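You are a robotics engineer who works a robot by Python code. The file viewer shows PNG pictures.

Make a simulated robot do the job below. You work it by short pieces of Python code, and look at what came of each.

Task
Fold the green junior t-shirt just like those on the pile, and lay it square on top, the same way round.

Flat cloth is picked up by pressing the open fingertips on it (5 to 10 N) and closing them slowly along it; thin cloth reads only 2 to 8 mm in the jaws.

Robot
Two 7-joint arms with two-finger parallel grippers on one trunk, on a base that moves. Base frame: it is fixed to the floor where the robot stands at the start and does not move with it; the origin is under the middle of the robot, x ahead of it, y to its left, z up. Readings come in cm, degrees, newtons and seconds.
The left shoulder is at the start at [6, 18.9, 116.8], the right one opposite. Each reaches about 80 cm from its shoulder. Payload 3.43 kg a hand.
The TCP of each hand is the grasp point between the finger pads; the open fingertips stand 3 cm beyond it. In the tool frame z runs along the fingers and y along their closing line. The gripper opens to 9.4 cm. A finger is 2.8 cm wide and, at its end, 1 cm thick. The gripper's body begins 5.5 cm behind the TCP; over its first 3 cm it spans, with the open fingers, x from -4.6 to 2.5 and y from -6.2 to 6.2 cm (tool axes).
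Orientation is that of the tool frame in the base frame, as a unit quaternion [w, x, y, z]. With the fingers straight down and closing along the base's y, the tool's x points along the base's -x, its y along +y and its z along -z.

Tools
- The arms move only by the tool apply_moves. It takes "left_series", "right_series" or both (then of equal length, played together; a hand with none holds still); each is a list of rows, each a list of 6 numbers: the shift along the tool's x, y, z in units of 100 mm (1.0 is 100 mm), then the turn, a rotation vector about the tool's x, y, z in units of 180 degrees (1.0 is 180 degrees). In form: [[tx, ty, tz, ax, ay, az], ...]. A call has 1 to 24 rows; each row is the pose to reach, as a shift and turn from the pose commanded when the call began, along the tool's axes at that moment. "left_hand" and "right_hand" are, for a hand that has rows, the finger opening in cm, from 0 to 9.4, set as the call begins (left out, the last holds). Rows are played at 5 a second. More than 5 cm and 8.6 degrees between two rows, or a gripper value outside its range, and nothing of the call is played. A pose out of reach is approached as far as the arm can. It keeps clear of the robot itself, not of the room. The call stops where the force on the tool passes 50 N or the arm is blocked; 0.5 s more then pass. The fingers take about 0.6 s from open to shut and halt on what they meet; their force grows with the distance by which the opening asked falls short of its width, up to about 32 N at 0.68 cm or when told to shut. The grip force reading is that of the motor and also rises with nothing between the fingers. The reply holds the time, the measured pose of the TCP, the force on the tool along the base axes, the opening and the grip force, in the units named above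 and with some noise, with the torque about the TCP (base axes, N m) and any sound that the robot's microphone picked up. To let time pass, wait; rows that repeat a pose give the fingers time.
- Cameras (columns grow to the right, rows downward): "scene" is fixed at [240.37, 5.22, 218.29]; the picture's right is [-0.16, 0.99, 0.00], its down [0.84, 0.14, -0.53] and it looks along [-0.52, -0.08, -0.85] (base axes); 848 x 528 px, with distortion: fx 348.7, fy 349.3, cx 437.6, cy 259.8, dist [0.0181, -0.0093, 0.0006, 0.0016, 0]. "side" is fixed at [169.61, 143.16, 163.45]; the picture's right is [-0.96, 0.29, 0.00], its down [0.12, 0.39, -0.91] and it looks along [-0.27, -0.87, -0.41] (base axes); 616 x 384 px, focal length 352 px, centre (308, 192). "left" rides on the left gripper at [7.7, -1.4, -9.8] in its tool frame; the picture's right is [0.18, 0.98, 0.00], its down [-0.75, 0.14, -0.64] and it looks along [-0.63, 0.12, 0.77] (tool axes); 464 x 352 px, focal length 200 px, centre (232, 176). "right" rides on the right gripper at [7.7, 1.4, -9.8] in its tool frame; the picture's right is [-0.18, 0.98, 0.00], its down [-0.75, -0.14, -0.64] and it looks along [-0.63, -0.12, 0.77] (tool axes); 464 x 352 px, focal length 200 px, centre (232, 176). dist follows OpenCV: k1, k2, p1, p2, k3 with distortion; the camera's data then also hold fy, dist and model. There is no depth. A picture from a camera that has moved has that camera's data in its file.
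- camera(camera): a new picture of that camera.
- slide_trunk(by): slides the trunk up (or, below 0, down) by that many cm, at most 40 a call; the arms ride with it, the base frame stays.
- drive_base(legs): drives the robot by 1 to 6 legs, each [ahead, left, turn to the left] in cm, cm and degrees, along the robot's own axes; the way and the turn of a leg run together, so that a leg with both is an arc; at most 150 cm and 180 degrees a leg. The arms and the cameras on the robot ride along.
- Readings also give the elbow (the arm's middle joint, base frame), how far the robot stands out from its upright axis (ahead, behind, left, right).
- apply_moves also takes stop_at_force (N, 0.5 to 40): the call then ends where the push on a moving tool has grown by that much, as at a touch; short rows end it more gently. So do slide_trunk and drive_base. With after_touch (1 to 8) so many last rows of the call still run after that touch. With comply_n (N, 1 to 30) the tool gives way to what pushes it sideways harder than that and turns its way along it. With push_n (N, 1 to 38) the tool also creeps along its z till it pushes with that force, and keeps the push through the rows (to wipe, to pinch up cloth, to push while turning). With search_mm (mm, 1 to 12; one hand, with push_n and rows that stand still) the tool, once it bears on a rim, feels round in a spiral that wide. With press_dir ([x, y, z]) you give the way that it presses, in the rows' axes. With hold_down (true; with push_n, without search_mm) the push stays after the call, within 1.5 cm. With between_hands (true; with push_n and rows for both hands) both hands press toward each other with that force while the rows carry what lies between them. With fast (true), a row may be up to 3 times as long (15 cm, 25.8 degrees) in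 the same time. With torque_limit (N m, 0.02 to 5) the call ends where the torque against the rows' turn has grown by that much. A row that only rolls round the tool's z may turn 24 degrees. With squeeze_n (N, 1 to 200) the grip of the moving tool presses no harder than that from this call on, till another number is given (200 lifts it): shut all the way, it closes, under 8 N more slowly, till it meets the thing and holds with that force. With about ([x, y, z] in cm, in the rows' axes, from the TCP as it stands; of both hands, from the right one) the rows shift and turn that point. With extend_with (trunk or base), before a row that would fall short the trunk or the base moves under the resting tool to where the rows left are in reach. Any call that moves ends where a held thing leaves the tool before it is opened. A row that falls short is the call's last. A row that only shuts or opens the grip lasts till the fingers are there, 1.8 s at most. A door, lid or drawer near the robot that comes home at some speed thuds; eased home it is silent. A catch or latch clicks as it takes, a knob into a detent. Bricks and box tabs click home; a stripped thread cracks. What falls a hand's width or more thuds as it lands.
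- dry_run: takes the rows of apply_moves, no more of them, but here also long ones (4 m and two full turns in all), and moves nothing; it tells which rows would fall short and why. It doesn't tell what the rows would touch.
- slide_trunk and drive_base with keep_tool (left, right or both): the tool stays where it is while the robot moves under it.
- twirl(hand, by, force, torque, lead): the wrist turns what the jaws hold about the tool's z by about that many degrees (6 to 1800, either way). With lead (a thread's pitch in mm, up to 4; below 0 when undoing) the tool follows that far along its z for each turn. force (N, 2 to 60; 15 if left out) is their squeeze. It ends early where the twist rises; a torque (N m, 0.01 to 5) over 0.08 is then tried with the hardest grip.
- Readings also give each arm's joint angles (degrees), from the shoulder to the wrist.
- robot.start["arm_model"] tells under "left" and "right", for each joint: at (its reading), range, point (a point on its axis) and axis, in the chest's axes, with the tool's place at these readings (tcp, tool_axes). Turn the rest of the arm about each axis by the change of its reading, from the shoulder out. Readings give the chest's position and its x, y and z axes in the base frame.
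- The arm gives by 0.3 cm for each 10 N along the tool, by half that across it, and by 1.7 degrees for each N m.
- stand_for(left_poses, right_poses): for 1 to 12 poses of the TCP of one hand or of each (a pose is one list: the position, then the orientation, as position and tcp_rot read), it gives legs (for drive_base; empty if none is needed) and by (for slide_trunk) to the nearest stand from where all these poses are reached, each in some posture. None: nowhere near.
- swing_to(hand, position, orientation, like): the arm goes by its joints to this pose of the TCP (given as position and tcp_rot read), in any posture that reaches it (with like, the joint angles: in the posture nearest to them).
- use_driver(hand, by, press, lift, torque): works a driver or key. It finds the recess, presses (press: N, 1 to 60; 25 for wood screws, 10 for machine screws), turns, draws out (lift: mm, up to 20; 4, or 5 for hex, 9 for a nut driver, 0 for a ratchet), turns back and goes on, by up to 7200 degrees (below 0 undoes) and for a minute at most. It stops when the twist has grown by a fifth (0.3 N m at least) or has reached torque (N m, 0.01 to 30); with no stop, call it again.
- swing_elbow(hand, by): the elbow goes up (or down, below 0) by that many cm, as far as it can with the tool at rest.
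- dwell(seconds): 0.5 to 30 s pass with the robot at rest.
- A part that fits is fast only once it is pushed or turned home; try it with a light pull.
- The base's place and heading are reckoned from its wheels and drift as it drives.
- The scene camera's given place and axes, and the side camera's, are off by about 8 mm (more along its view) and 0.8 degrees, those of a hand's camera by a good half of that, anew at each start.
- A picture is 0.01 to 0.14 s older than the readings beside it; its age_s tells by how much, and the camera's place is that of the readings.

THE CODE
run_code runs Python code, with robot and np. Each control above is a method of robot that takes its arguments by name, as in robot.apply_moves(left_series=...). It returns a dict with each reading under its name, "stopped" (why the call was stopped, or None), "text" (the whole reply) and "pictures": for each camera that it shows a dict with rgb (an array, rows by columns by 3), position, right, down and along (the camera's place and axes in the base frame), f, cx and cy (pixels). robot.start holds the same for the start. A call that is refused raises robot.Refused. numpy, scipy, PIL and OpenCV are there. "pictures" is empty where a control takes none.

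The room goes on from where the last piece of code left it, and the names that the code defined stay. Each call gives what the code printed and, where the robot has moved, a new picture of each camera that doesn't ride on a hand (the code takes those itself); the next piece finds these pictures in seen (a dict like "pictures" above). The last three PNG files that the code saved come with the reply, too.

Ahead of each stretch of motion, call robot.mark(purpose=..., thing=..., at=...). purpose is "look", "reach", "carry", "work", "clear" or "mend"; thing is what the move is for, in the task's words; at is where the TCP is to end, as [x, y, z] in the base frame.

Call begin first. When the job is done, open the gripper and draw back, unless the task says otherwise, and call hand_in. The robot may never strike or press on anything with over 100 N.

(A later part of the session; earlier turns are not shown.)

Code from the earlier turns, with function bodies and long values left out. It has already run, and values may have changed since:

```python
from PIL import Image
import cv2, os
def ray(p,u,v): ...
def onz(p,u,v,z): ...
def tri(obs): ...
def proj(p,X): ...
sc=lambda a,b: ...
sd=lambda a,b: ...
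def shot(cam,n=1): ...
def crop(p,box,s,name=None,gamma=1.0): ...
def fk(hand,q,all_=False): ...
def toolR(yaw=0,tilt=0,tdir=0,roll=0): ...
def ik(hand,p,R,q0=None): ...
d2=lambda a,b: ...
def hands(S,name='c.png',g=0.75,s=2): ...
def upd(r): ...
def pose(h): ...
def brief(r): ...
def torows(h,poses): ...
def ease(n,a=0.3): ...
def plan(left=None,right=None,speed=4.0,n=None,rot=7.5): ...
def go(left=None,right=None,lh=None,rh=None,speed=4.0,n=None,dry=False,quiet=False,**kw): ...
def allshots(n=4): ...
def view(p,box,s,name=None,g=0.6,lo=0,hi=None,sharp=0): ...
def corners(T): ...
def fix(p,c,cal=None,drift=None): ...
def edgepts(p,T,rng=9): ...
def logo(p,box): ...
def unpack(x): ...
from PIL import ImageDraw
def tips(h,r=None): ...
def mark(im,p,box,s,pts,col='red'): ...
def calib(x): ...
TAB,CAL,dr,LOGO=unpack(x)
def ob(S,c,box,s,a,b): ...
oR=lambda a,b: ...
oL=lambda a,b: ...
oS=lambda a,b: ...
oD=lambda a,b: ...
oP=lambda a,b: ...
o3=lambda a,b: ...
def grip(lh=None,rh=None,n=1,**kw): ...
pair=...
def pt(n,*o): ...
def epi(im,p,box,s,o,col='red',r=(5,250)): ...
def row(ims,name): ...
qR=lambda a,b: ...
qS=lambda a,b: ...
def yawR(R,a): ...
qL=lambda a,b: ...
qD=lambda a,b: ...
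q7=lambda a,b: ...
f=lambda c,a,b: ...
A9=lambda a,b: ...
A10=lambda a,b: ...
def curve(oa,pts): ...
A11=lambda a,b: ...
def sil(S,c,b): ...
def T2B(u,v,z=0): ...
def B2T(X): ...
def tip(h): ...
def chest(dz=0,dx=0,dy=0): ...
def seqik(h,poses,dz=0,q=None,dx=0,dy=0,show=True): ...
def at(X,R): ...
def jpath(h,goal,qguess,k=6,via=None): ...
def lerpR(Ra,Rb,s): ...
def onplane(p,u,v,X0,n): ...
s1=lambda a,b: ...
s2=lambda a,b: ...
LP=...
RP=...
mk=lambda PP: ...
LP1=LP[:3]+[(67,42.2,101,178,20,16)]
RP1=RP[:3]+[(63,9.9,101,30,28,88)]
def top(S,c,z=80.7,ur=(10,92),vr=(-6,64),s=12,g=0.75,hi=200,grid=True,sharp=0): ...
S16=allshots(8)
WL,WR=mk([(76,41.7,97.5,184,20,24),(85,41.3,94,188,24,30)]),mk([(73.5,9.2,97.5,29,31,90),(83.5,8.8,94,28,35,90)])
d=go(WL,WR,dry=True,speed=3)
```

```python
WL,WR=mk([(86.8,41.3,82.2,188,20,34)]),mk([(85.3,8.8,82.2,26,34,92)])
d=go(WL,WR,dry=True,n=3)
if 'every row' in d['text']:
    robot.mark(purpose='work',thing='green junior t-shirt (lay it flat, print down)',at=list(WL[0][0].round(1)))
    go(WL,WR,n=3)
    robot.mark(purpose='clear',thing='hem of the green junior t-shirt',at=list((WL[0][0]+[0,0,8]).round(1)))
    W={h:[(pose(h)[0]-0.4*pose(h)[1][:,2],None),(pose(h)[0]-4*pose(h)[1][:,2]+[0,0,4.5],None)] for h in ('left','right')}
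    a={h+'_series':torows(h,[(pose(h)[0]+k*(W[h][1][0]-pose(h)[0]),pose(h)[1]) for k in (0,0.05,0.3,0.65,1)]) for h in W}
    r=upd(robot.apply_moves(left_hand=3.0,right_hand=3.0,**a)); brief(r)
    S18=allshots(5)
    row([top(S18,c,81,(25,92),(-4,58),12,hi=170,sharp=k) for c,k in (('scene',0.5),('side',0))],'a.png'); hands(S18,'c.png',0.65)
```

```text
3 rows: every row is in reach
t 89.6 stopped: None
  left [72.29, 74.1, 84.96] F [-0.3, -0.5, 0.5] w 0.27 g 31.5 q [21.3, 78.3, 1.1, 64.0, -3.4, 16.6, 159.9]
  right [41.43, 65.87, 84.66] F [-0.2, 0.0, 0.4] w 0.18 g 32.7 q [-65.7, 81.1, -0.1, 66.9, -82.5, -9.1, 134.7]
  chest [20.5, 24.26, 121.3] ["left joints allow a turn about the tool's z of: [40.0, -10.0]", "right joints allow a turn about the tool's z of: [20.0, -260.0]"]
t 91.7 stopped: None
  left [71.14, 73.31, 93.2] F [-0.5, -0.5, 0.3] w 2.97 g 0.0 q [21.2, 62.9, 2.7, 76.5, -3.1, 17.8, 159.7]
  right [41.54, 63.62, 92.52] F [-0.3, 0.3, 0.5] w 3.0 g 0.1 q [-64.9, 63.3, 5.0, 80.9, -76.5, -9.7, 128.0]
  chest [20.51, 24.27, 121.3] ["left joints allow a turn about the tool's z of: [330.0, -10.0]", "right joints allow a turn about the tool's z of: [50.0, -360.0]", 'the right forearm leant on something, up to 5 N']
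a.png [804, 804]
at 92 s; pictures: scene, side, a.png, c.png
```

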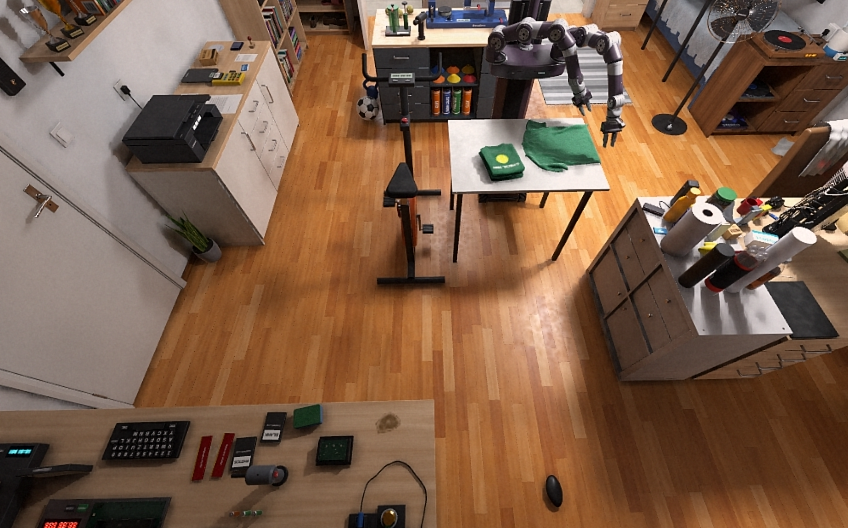

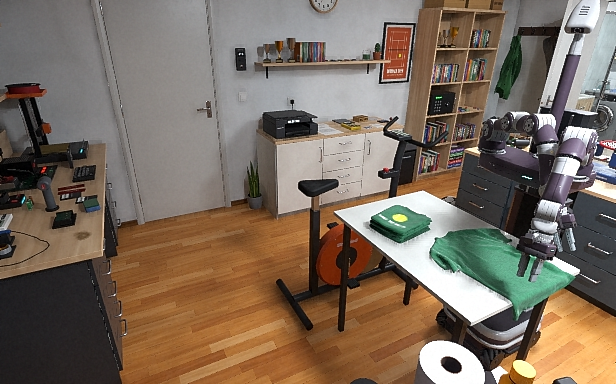

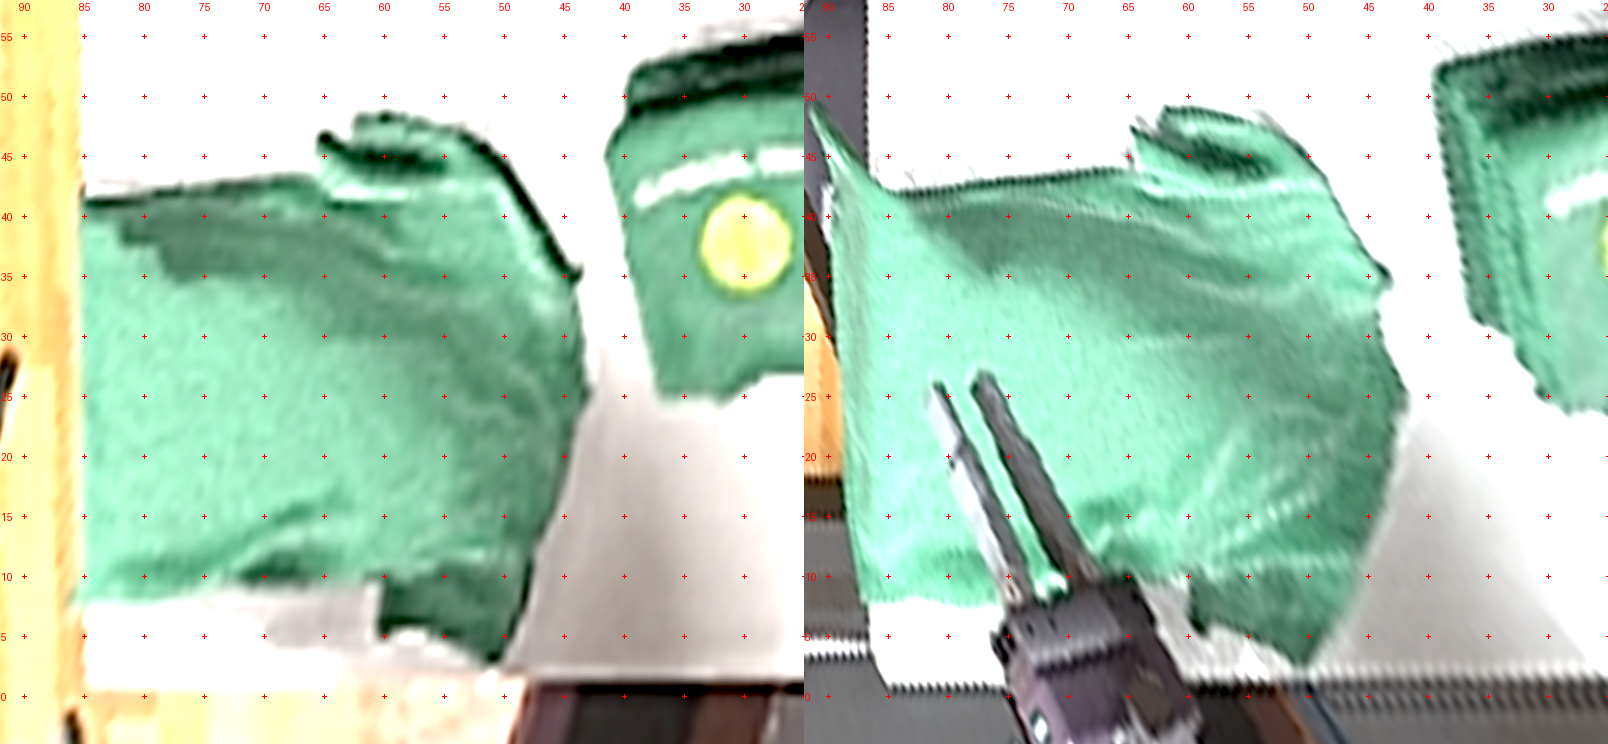

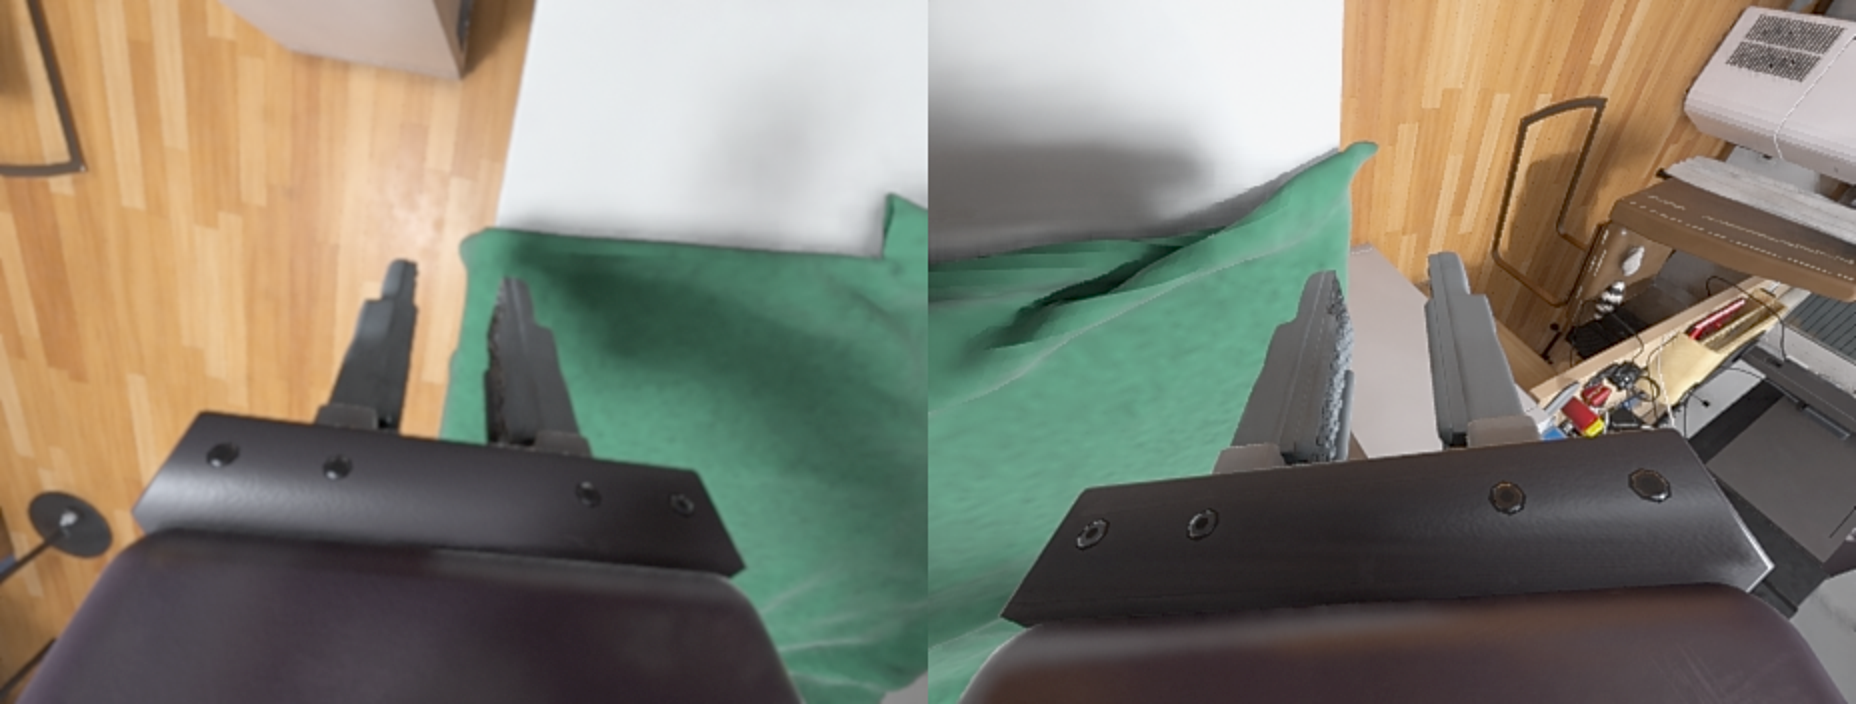

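```python
GL=at(T2B(51.5,43.0,92),toolR(35,20,35)); GR=at(T2B(48.5,12,91),toolR(-10,0,0))
WL=jpath('left',GL,[-15,55,5,70,30,30,20],4); WR=jpath('right',GR,[-35,10,30,120,0,20,20],4)
print([w[0].round(1) for w in WL]); print([w[0].round(1) for w in WR])
d=go(WL,WR,dry=True)
```

```text
left goal q [-19.  61.  11.  61. -25.  34.  64.] err 0.0
right goal q [-40.  29.  32. 105.  -0.  14.  60.] err 0.0
[array([75.4, 65.2, 93.4]), array([78.2, 56.8, 93.7]), array([79.8, 48.2, 94.2]), array([80.1, 39.6, 94.8])]
[array([48.2, 57.2, 92.9]), array([52.3, 48.9, 93.1]), array([53.2, 39.9, 93.3]), array([51. , 31.8, 94. ])]
24 rows: every row is in reach
at 92 s; pictures: scene, side
```

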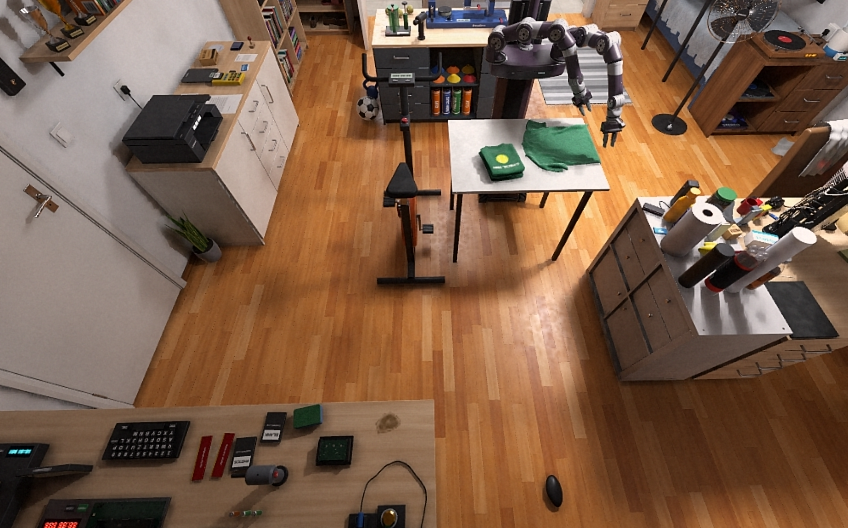

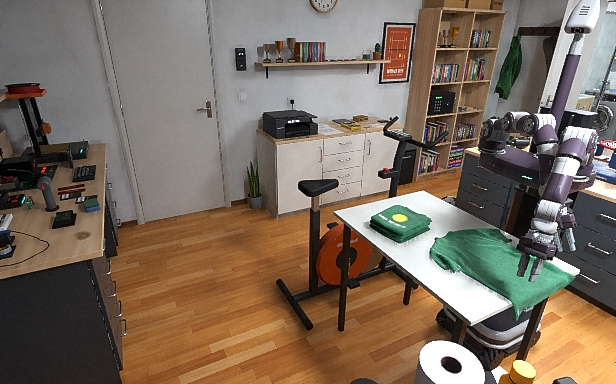

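```python
robot.mark(purpose='reach',thing='shoulders of the green junior t-shirt',at=list(GL[0].round(1)))
go(WL,WR,lh=5.0,rh=5.0)
S19=allshots(5)
hands(S19,'c.png',0.65)
row([top(S19,'left',81,(35,72),(30,56),22,hi=170,sharp=1),top(S19,'right',80.6,(33,70),(-2,30),22,hi=150)],'a.png')
```

```text
t 98.0 stopped: None
  left [80.15, 39.67, 94.83] F [-0.5, -0.4, 0.3] w 4.95 g 0.0 q [-18.9, 65.7, 0.4, 69.4, -26.5, 32.3, 65.1]
  right [50.95, 31.78, 93.93] F [-0.1, 0.1, 0.3] w 4.98 g 0.0 q [-40.0, 51.0, -8.9, 129.4, -0.5, 8.3, 60.6]
  chest [20.57, 24.05, 121.27] ["left joints allow a turn about the tool's z of: [230.0, -110.0]", "right joints allow a turn about the tool's z of: [110.0, -230.0]"]
a.png [814, 814]
at 98 s; pictures: scene, side, c.png, a.png
```

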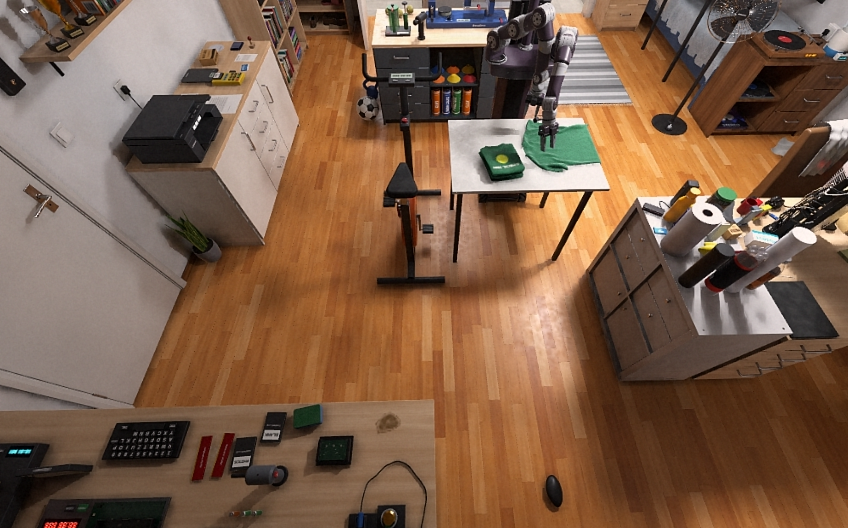

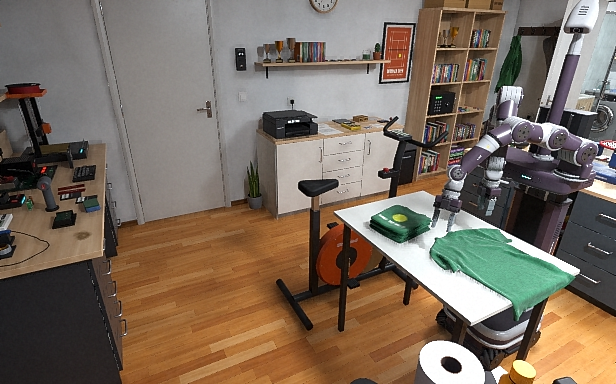

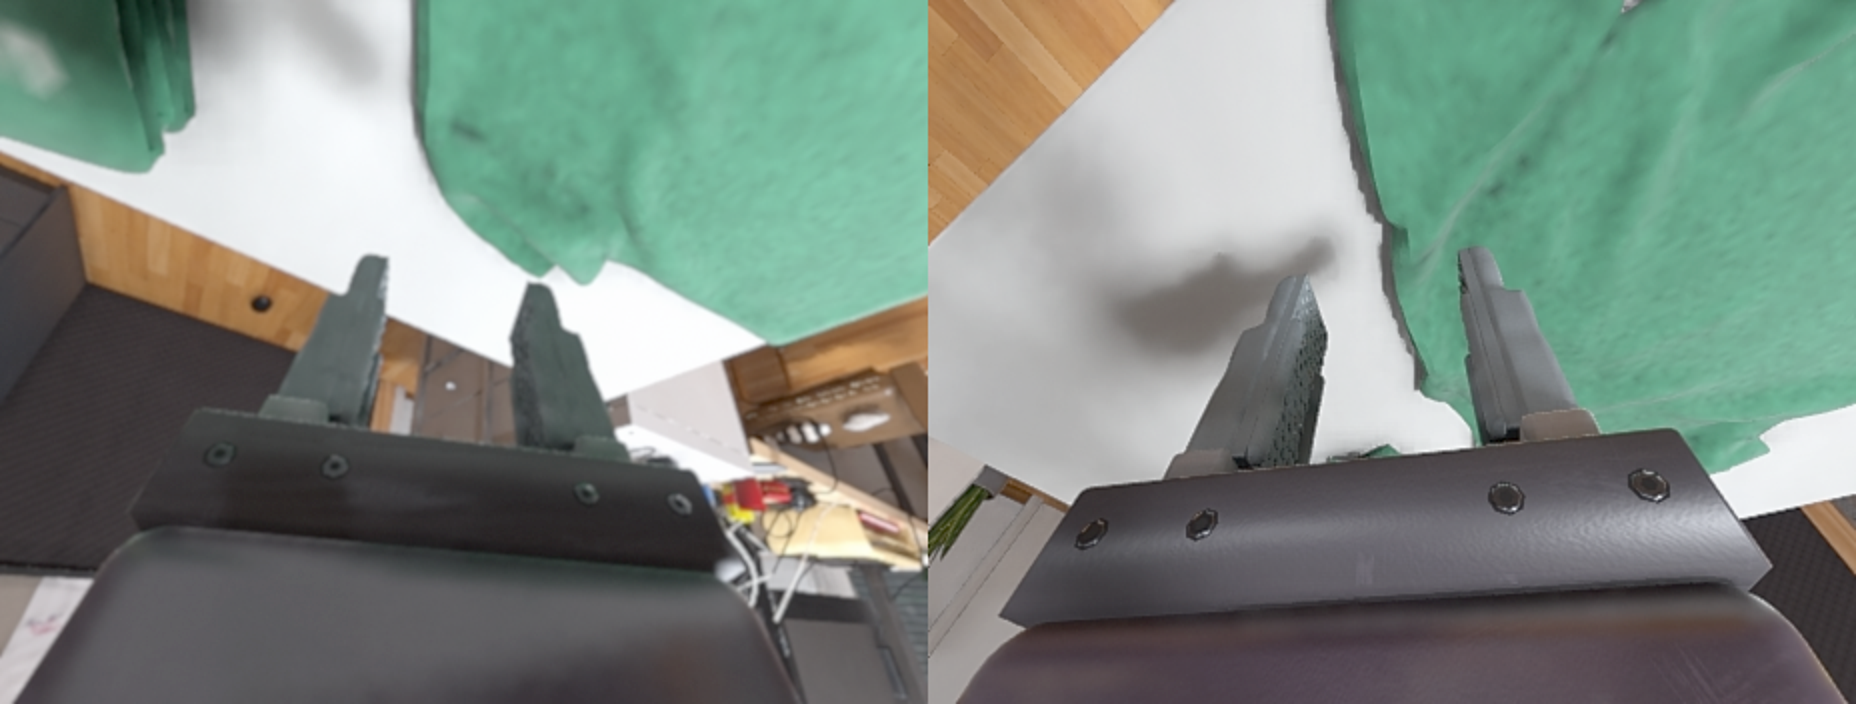

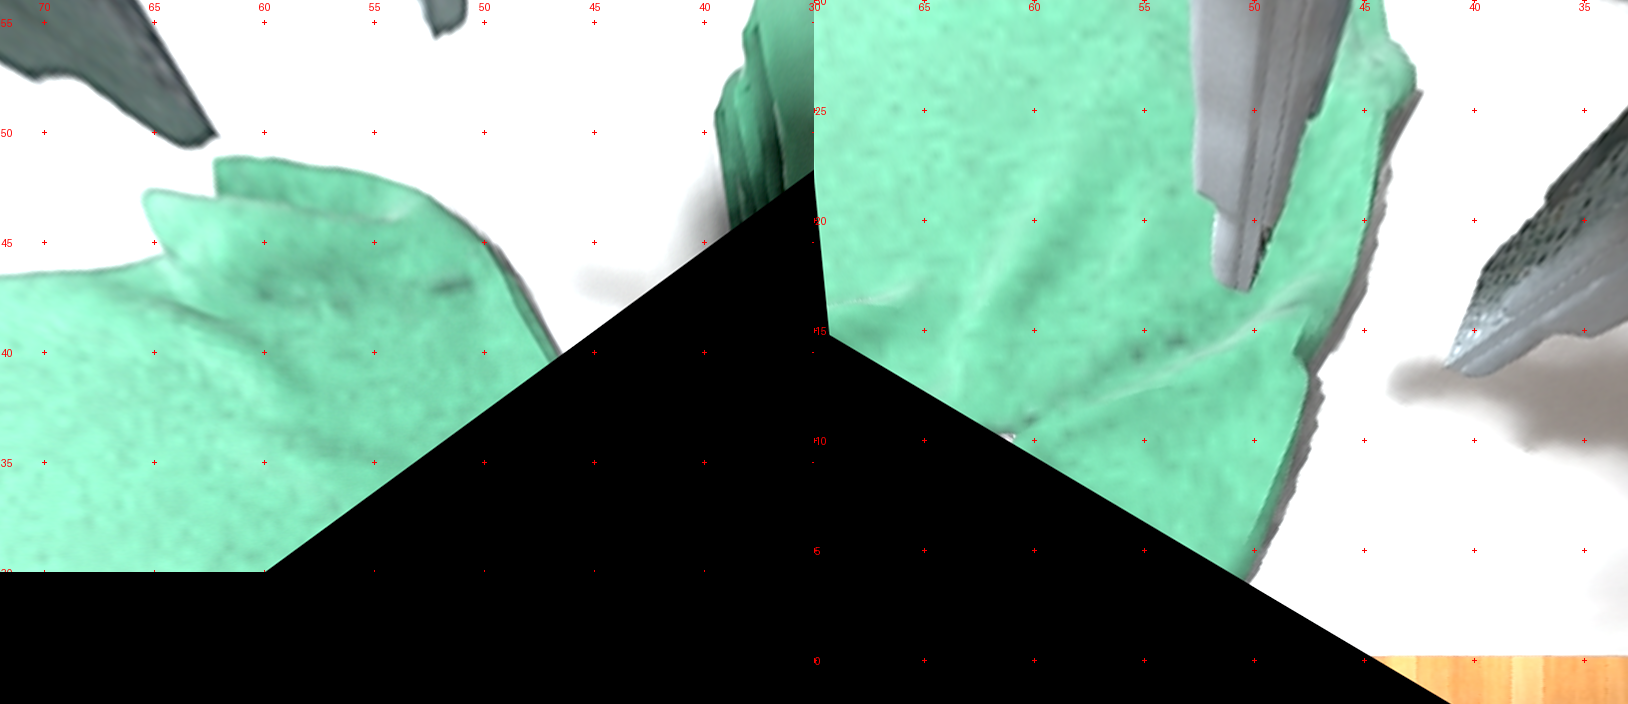

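```python
GL=at(T2B(50.9,43.2,81.7),toolR(37,20,37)); GR=at(T2B(49.2,12.3,81.3),toolR(-10,0,0))
robot.mark(purpose='reach',thing='shoulders of the green junior t-shirt',at=list(GL[0].round(1)))
go([GL],[GR],speed=2.6)
def press(hs=('left','right'),f=6,n=3,**kw):
    r=upd(robot.apply_moves(**{h+'_series':[[0]*6]*n for h in hs},push_n=f,**kw)); brief(r)
    print('  tips',[(h,B2T(tip(h)).round(1),round(tip(h)[2],2)) for h in hs]); return r
press()
S20=allshots(2); hands(S20,'c.png',0.65)
```

```text
t 100.5 stopped: None
  left [80.26, 39.38, 90.2] F [-0.4, -0.2, 0.4] w 4.95 g 0.0 q [-19.3, 77.8, -11.1, 71.6, -28.6, 30.3, 68.3]
  right [51.16, 32.22, 87.86] F [-0.2, 0.1, 0.5] w 4.98 g 0.0 q [-40.2, 35.6, 40.0, 94.6, -0.3, 9.6, 60.7]
  chest [20.59, 24.05, 120.99] ['left hand out of reach, approached as far as the arm can: row 3 (row 3: the arm would meet the other arm; short by 1.8 cm and 0.0 degrees)', "left joints allow a turn about the tool's z of: [240.0, -100.0]", "right joints allow a turn about the tool's z of: [110.0, -230.0]"]
t 101.6 stopped: None
  left [80.47, 39.43, 89.59] F [-0.2, -0.3, 0.4] w 4.95 g 0.0 q [-19.1, 79.0, -11.1, 70.1, -28.3, 30.4, 68.0]
  right [51.23, 32.31, 87.33] F [-0.2, 0.1, 0.6] w 4.98 g 0.1 q [-40.2, 36.6, 40.1, 93.9, -0.4, 9.3, 60.7]
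  chest [20.59, 24.05, 120.99] ["left joints allow a turn about the tool's z of: [240.0, -100.0]", "right joints allow a turn about the tool's z of: [110.0, -230.0]"]
  tips [('left', array([51.3, 43.3]), np.float64(86.77)), ('right', array([49. , 12.3]), np.float64(84.33))]
at 102 s; pictures: scene, side, c.png
```

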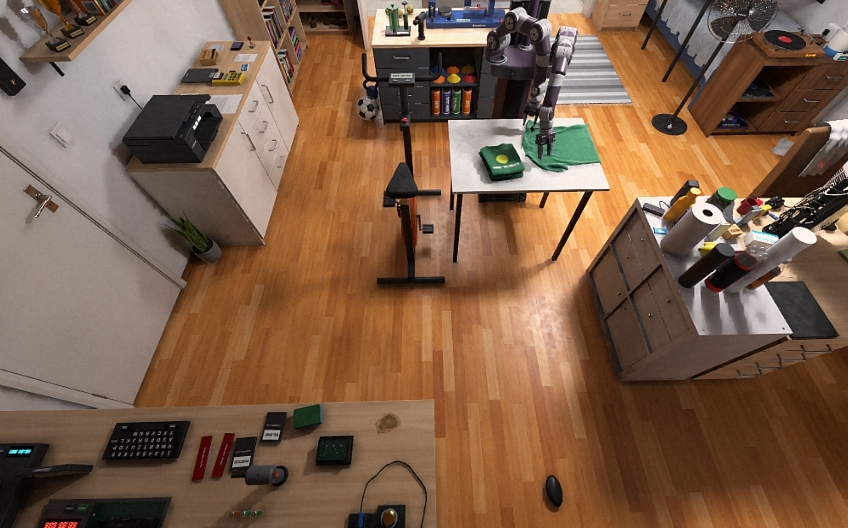

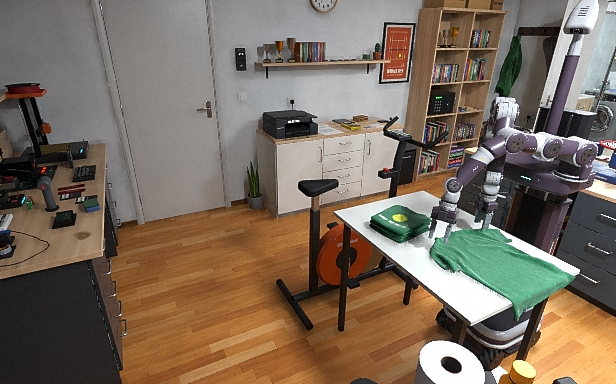

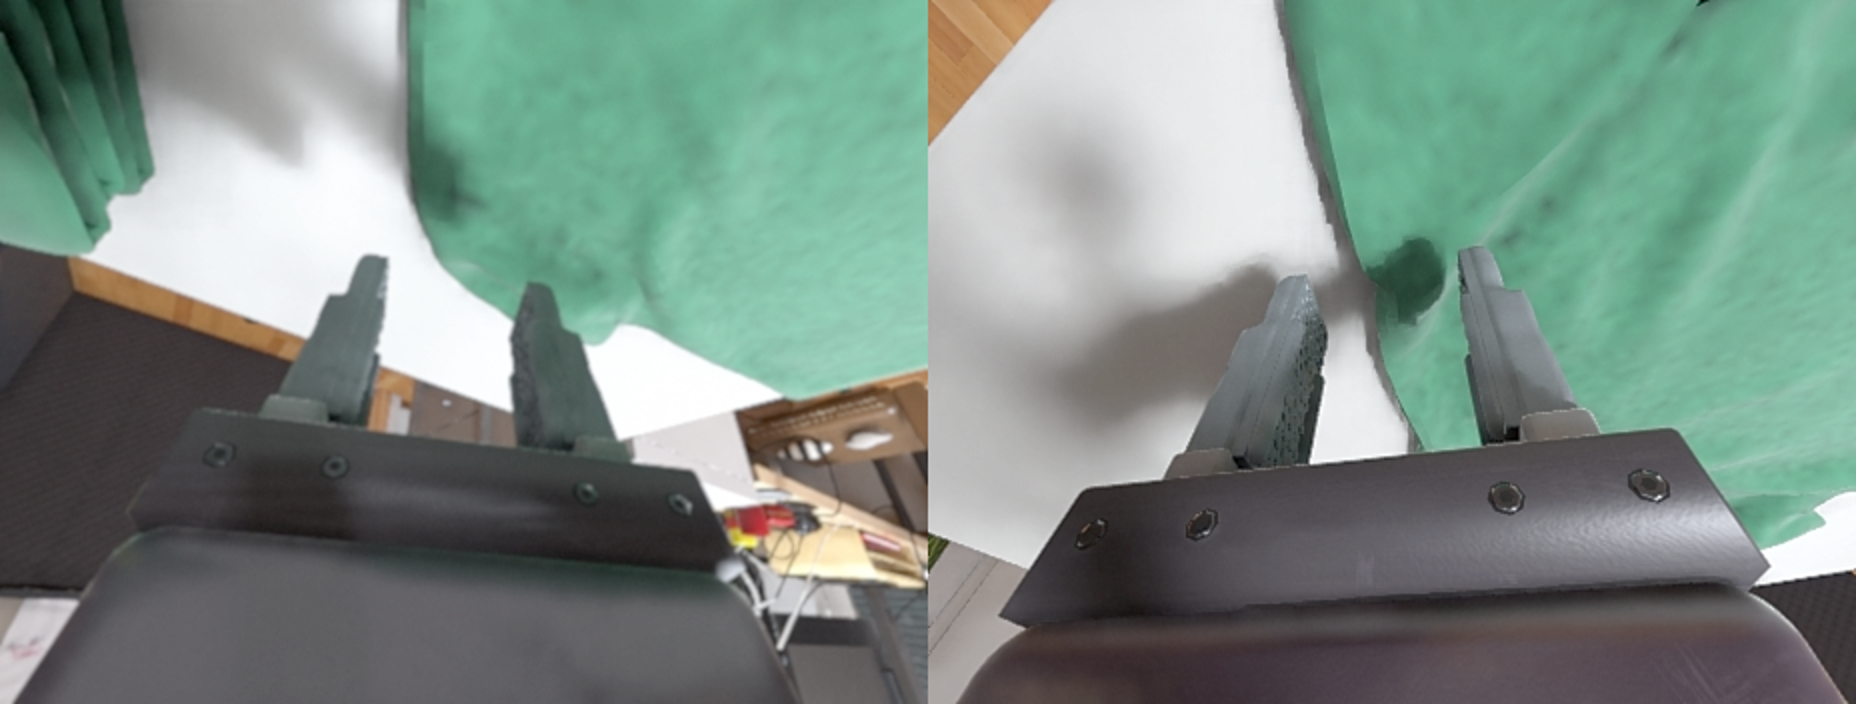

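```python
robot.mark(purpose='reach',thing='near shoulder of the green junior t-shirt',at=list(T2B(49.2,12.3,83.3).round(1)))
p0,R0=pose('right'); G=at(T2B(49.2,12.3,80.9),toolR(-10,0,0))
rows=torows('right',[(p0+k*(G[0]-p0),G[1]) for k in (0.45,0.85,1,1,1,1,1)])
r=upd(robot.apply_moves(right_series=rows,push_n=6)); brief(r); print(tip('right'))
S20=allshots(2); hands(S20,'c.png',0.65)
```

```text
t 103.4 stopped: None
  left [80.49, 39.45, 89.6] F [-0.1, -0.3, 0.4] w 4.95 g 0.1 q [-19.1, 79.0, -11.1, 70.1, -28.3, 30.4, 67.9]
  right [51.11, 32.46, 83.9] F [-0.1, 0.2, 0.5] w 4.98 g 0.0 q [-40.5, 42.8, 41.0, 89.3, -0.5, 6.8, 61.2]
  chest [20.59, 24.06, 120.99] ["right joints allow a turn about the tool's z of: [110.0, -230.0]"]
[51.11 32.46 80.9 ]
at 103 s; pictures: scene, side, c.png
```

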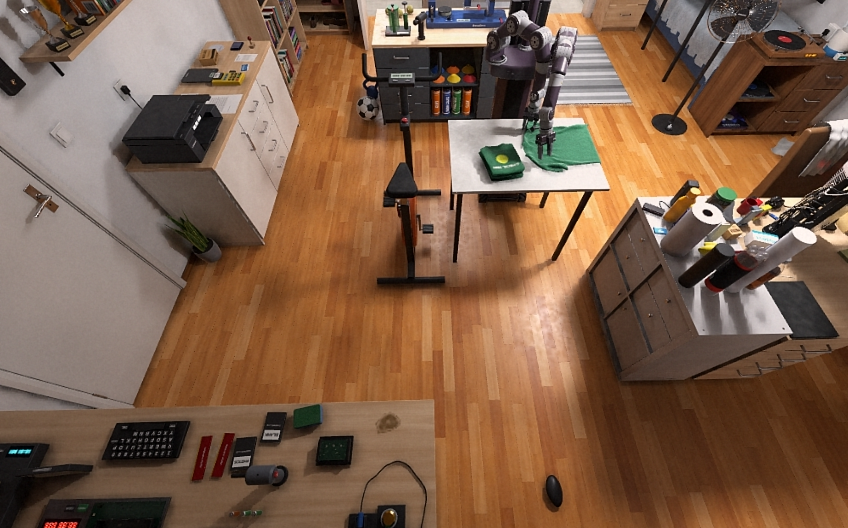

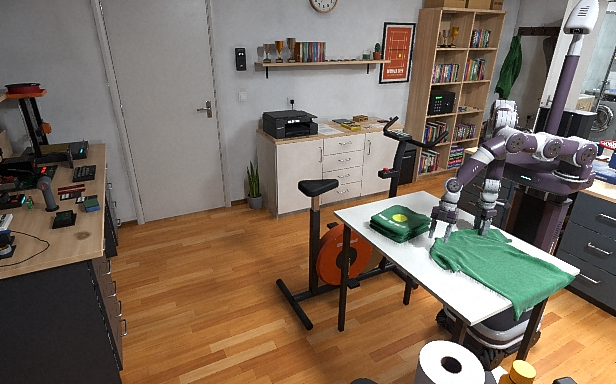

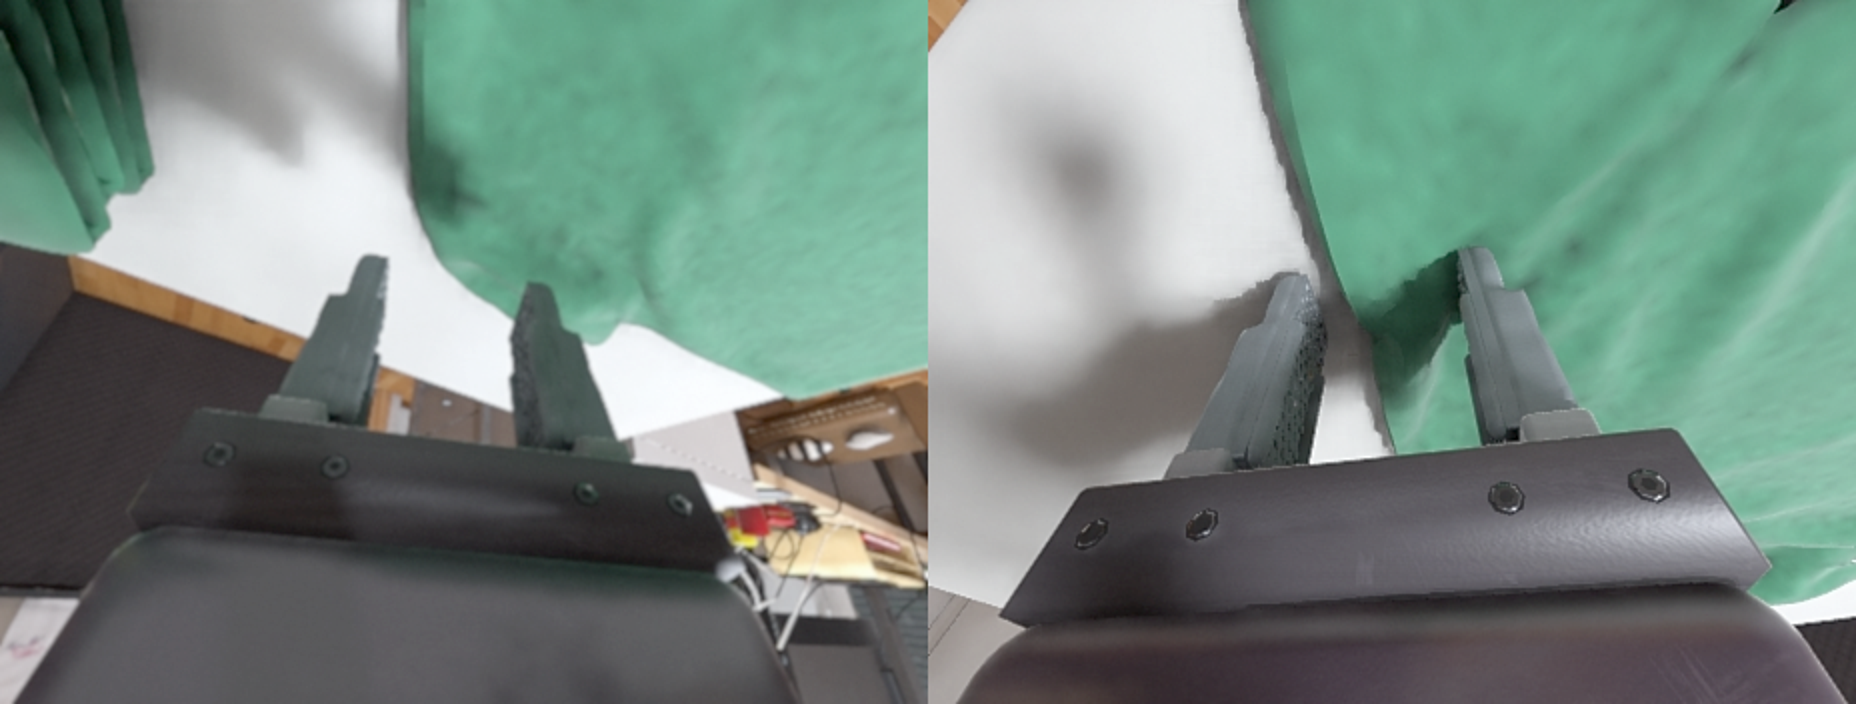

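```python
press(('right',),6,7)
S20=allshots(2); view(S20['right'],(110,0,350,232),4,'a.png',0.8,hi=190)
```

```text
t 105.2 stopped: None
  left [80.47, 39.44, 89.61] F [-0.2, -0.4, 0.4] w 4.95 g 0.1 q [-19.1, 79.1, -11.1, 70.0, -28.3, 30.5, 67.9]
  right [51.08, 32.47, 83.43] F [-0.5, 0.3, 5.3] w 4.98 g 0.3 q [-40.5, 43.6, 41.2, 88.8, 0.0, 6.0, 60.6]
  chest [20.55, 24.04, 121.0] ["right joints allow a turn about the tool's z of: [110.0, -230.0]"]
  tips [('right', array([49.2, 12.2]), np.float64(80.43))]
at 105 s; pictures: scene, side, a.png
```

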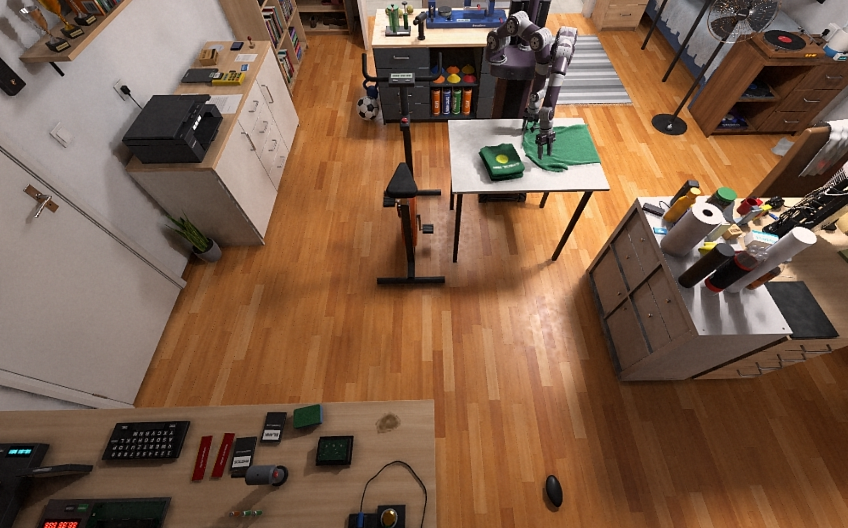

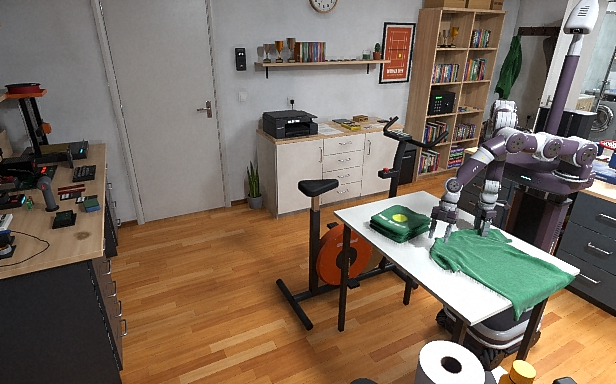

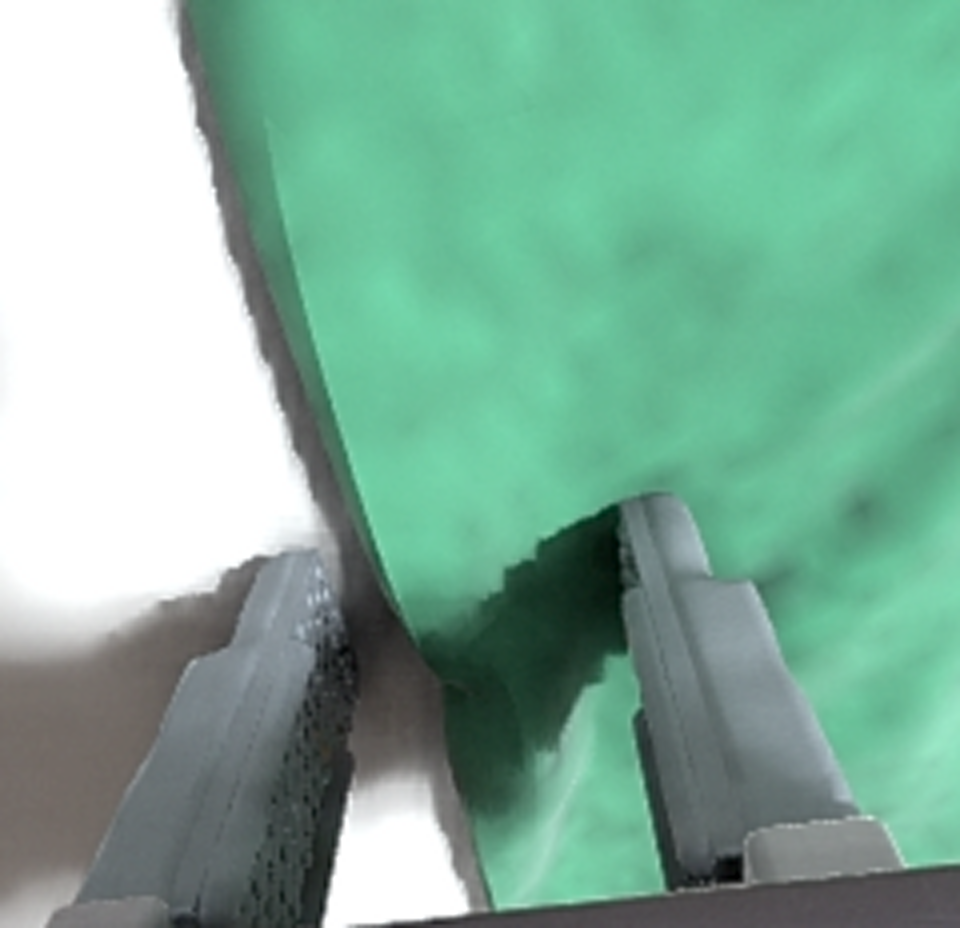

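```python
press(('right',),6,6,right_hand=0,squeeze_n=30)
S21=allshots(2); view(S21['right'],(110,0,350,232),4,'a.png',0.8,hi=190)
```

```text
t 106.7 stopped: None
  left [80.47, 39.45, 89.61] F [-0.1, -0.4, 0.3] w 4.95 g 0.1 q [-19.1, 79.1, -11.1, 70.0, -28.3, 30.5, 67.9]
  right [51.16, 32.52, 83.44] F [-1.0, 0.8, 5.5] w 0.33 g 31.9 q [-40.3, 43.8, 41.0, 88.5, 1.9, 6.5, 58.3]
  chest [20.54, 24.05, 121.0] ["right joints allow a turn about the tool's z of: [110.0, -230.0]"]
  tips [('right', array([49.2, 12.3]), np.float64(80.44))]
at 107 s; pictures: scene, side, a.png
```

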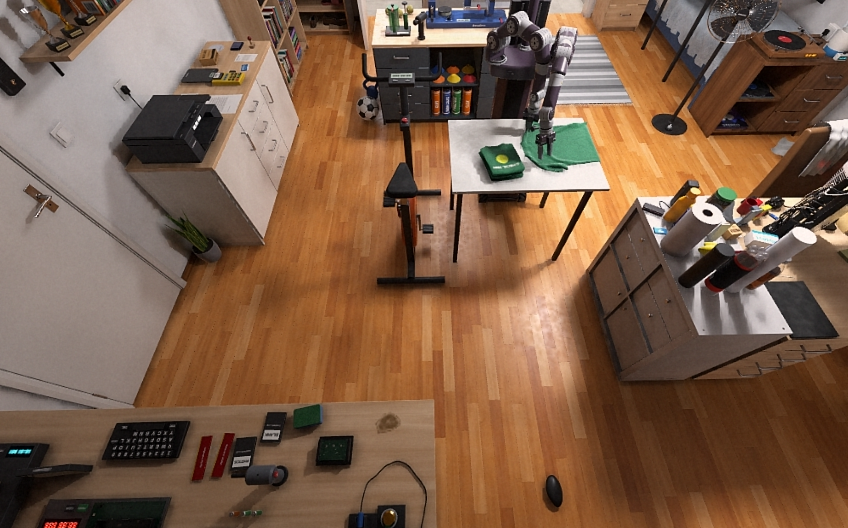

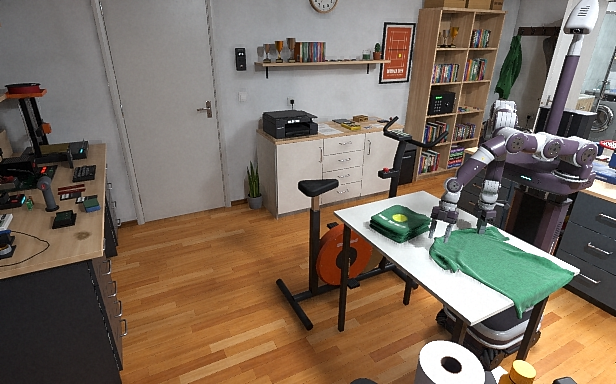

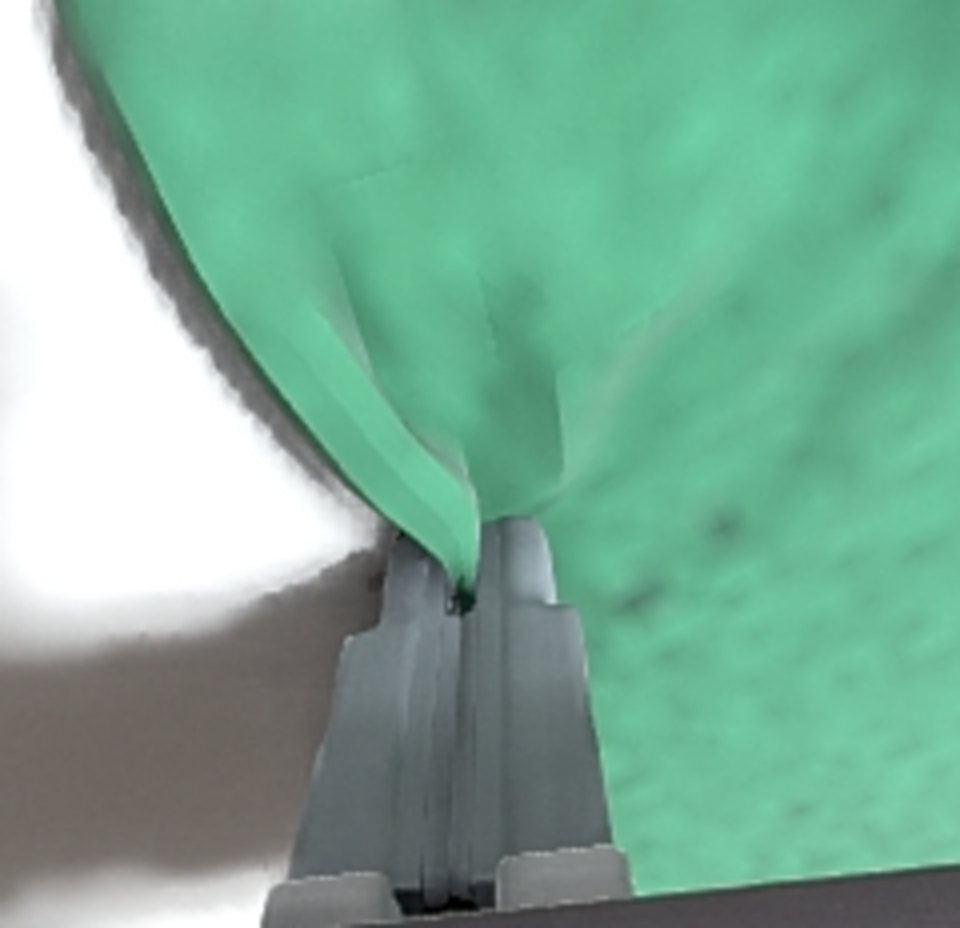

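```python
row([top(S21,'left',81,(38,66),(34,54),26,hi=170,sharp=1),top(S21,'scene',81,(30,90),(-2,54),11,hi=170,sharp=.5)],'a.png')
GR=at(T2B(48.2,12.0,82),toolR(-10,28,95)); GL=at(T2B(50.6,43.2,81.5),toolR(37,20,37))
d=go([(pose('left')[0]+[0,0,-1],None),GL],[at(T2B(48.8,12.2,81.5),toolR(-10,18,95)),GR],dry=True)
```

```text
a.png [728, 660]
5 rows: every row is in reach
at 107 s; pictures: scene, side, a.png
```

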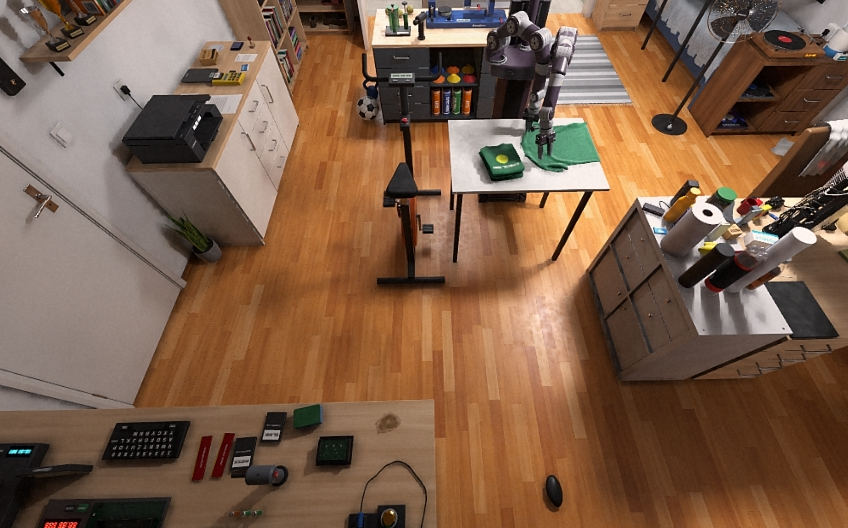

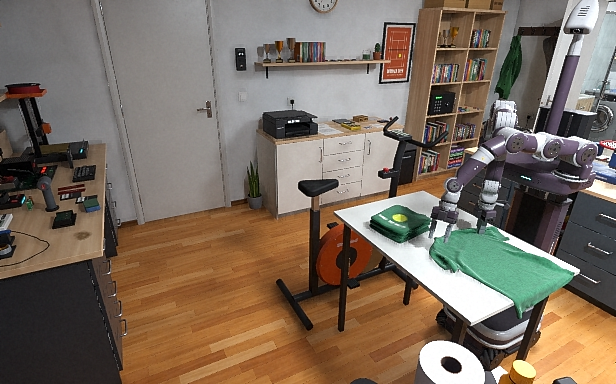

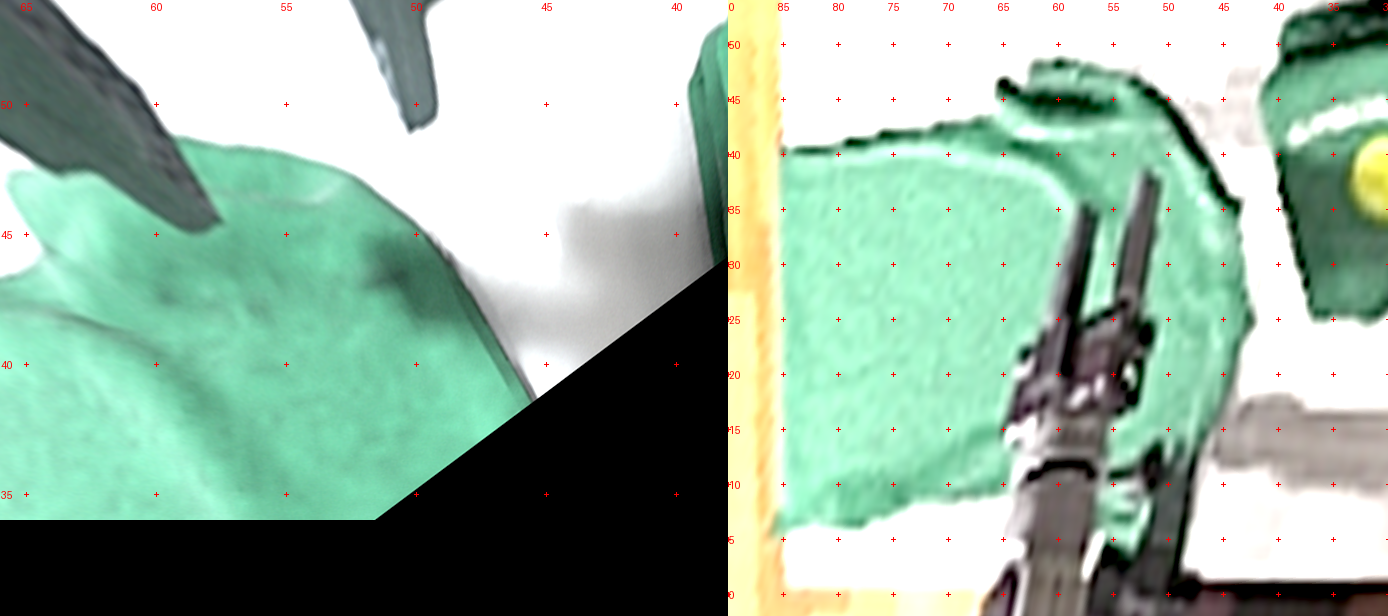

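```python
robot.mark(purpose='reach',thing='far shoulder of the green junior t-shirt',at=list(GL[0].round(1)))
GR=at(T2B(48.8,12.2,81.8),toolR(-10,28,95)); GL=at(T2B(50.6,43.2,81.5),toolR(37,20,37))
r=go([(pose('left')[0]+[0,0,-1],None),GL],[at(T2B(49.0,12.2,81.5),toolR(-10,18,95)),GR],n=7)
if 'out of reach' not in r['text']:
    r=press(('left',),6,7)
    if r['left_ft_force'][2]>3: press(('left',),6,6,left_hand=0,squeeze_n=30)
S22=allshots(2); hands(S22,'c.png',0.65)
```

```text
t 108.8 stopped: None
  left [80.49, 38.71, 84.31] F [-0.5, -0.6, 0.2] w 4.95 g 0.1 q [-20.1, 87.7, -10.7, 61.7, -29.5, 30.7, 71.3]
  right [51.21, 30.64, 84.22] F [0.0, 0.4, 0.7] w 0.33 g 32.3 q [-23.5, 13.3, 94.4, 60.3, 94.7, 24.0, -48.8]
  chest [20.56, 24.0, 120.91] ["left joints allow a turn about the tool's z of: [240.0, -100.0]", "right joints allow a turn about the tool's z of: [260.0, -120.0]"]
t 110.4 stopped: None
  left [80.73, 38.86, 83.79] F [-0.4, 0.0, 6.6] w 4.95 g 0.1 q [-19.9, 89.5, -11.0, 59.2, -28.9, 31.7, 70.2]
  right [51.18, 30.59, 84.24] F [-0.2, 0.4, 0.7] w 0.33 g 32.2 q [-23.1, 13.5, 94.6, 60.0, 94.5, 24.5, -49.0]
  chest [20.45, 23.96, 120.92] ["left joints allow a turn about the tool's z of: [240.0, -100.0]"]
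  tips [('left', array([50.7, 43.4]), np.float64(80.97))]
t 113.2 stopped: None
  left [80.73, 38.89, 83.83] F [-1.4, 0.8, 7.0] w 0.36 g 31.7 q [-19.9, 89.6, -10.9, 58.7, -28.8, 32.3, 70.3]
  right [51.18, 30.61, 84.25] F [0.1, 0.1, 0.7] w 0.33 g 32.4 q [-23.1, 13.4, 94.5, 60.0, 94.5, 24.5, -49.0]
  chest [20.44, 23.98, 120.91] ["left joints allow a turn about the tool's z of: [240.0, -100.0]"]
  tips [('left', array([50.8, 43.4]), np.float64(81.01))]
at 113 s; pictures: scene, side, c.png
```

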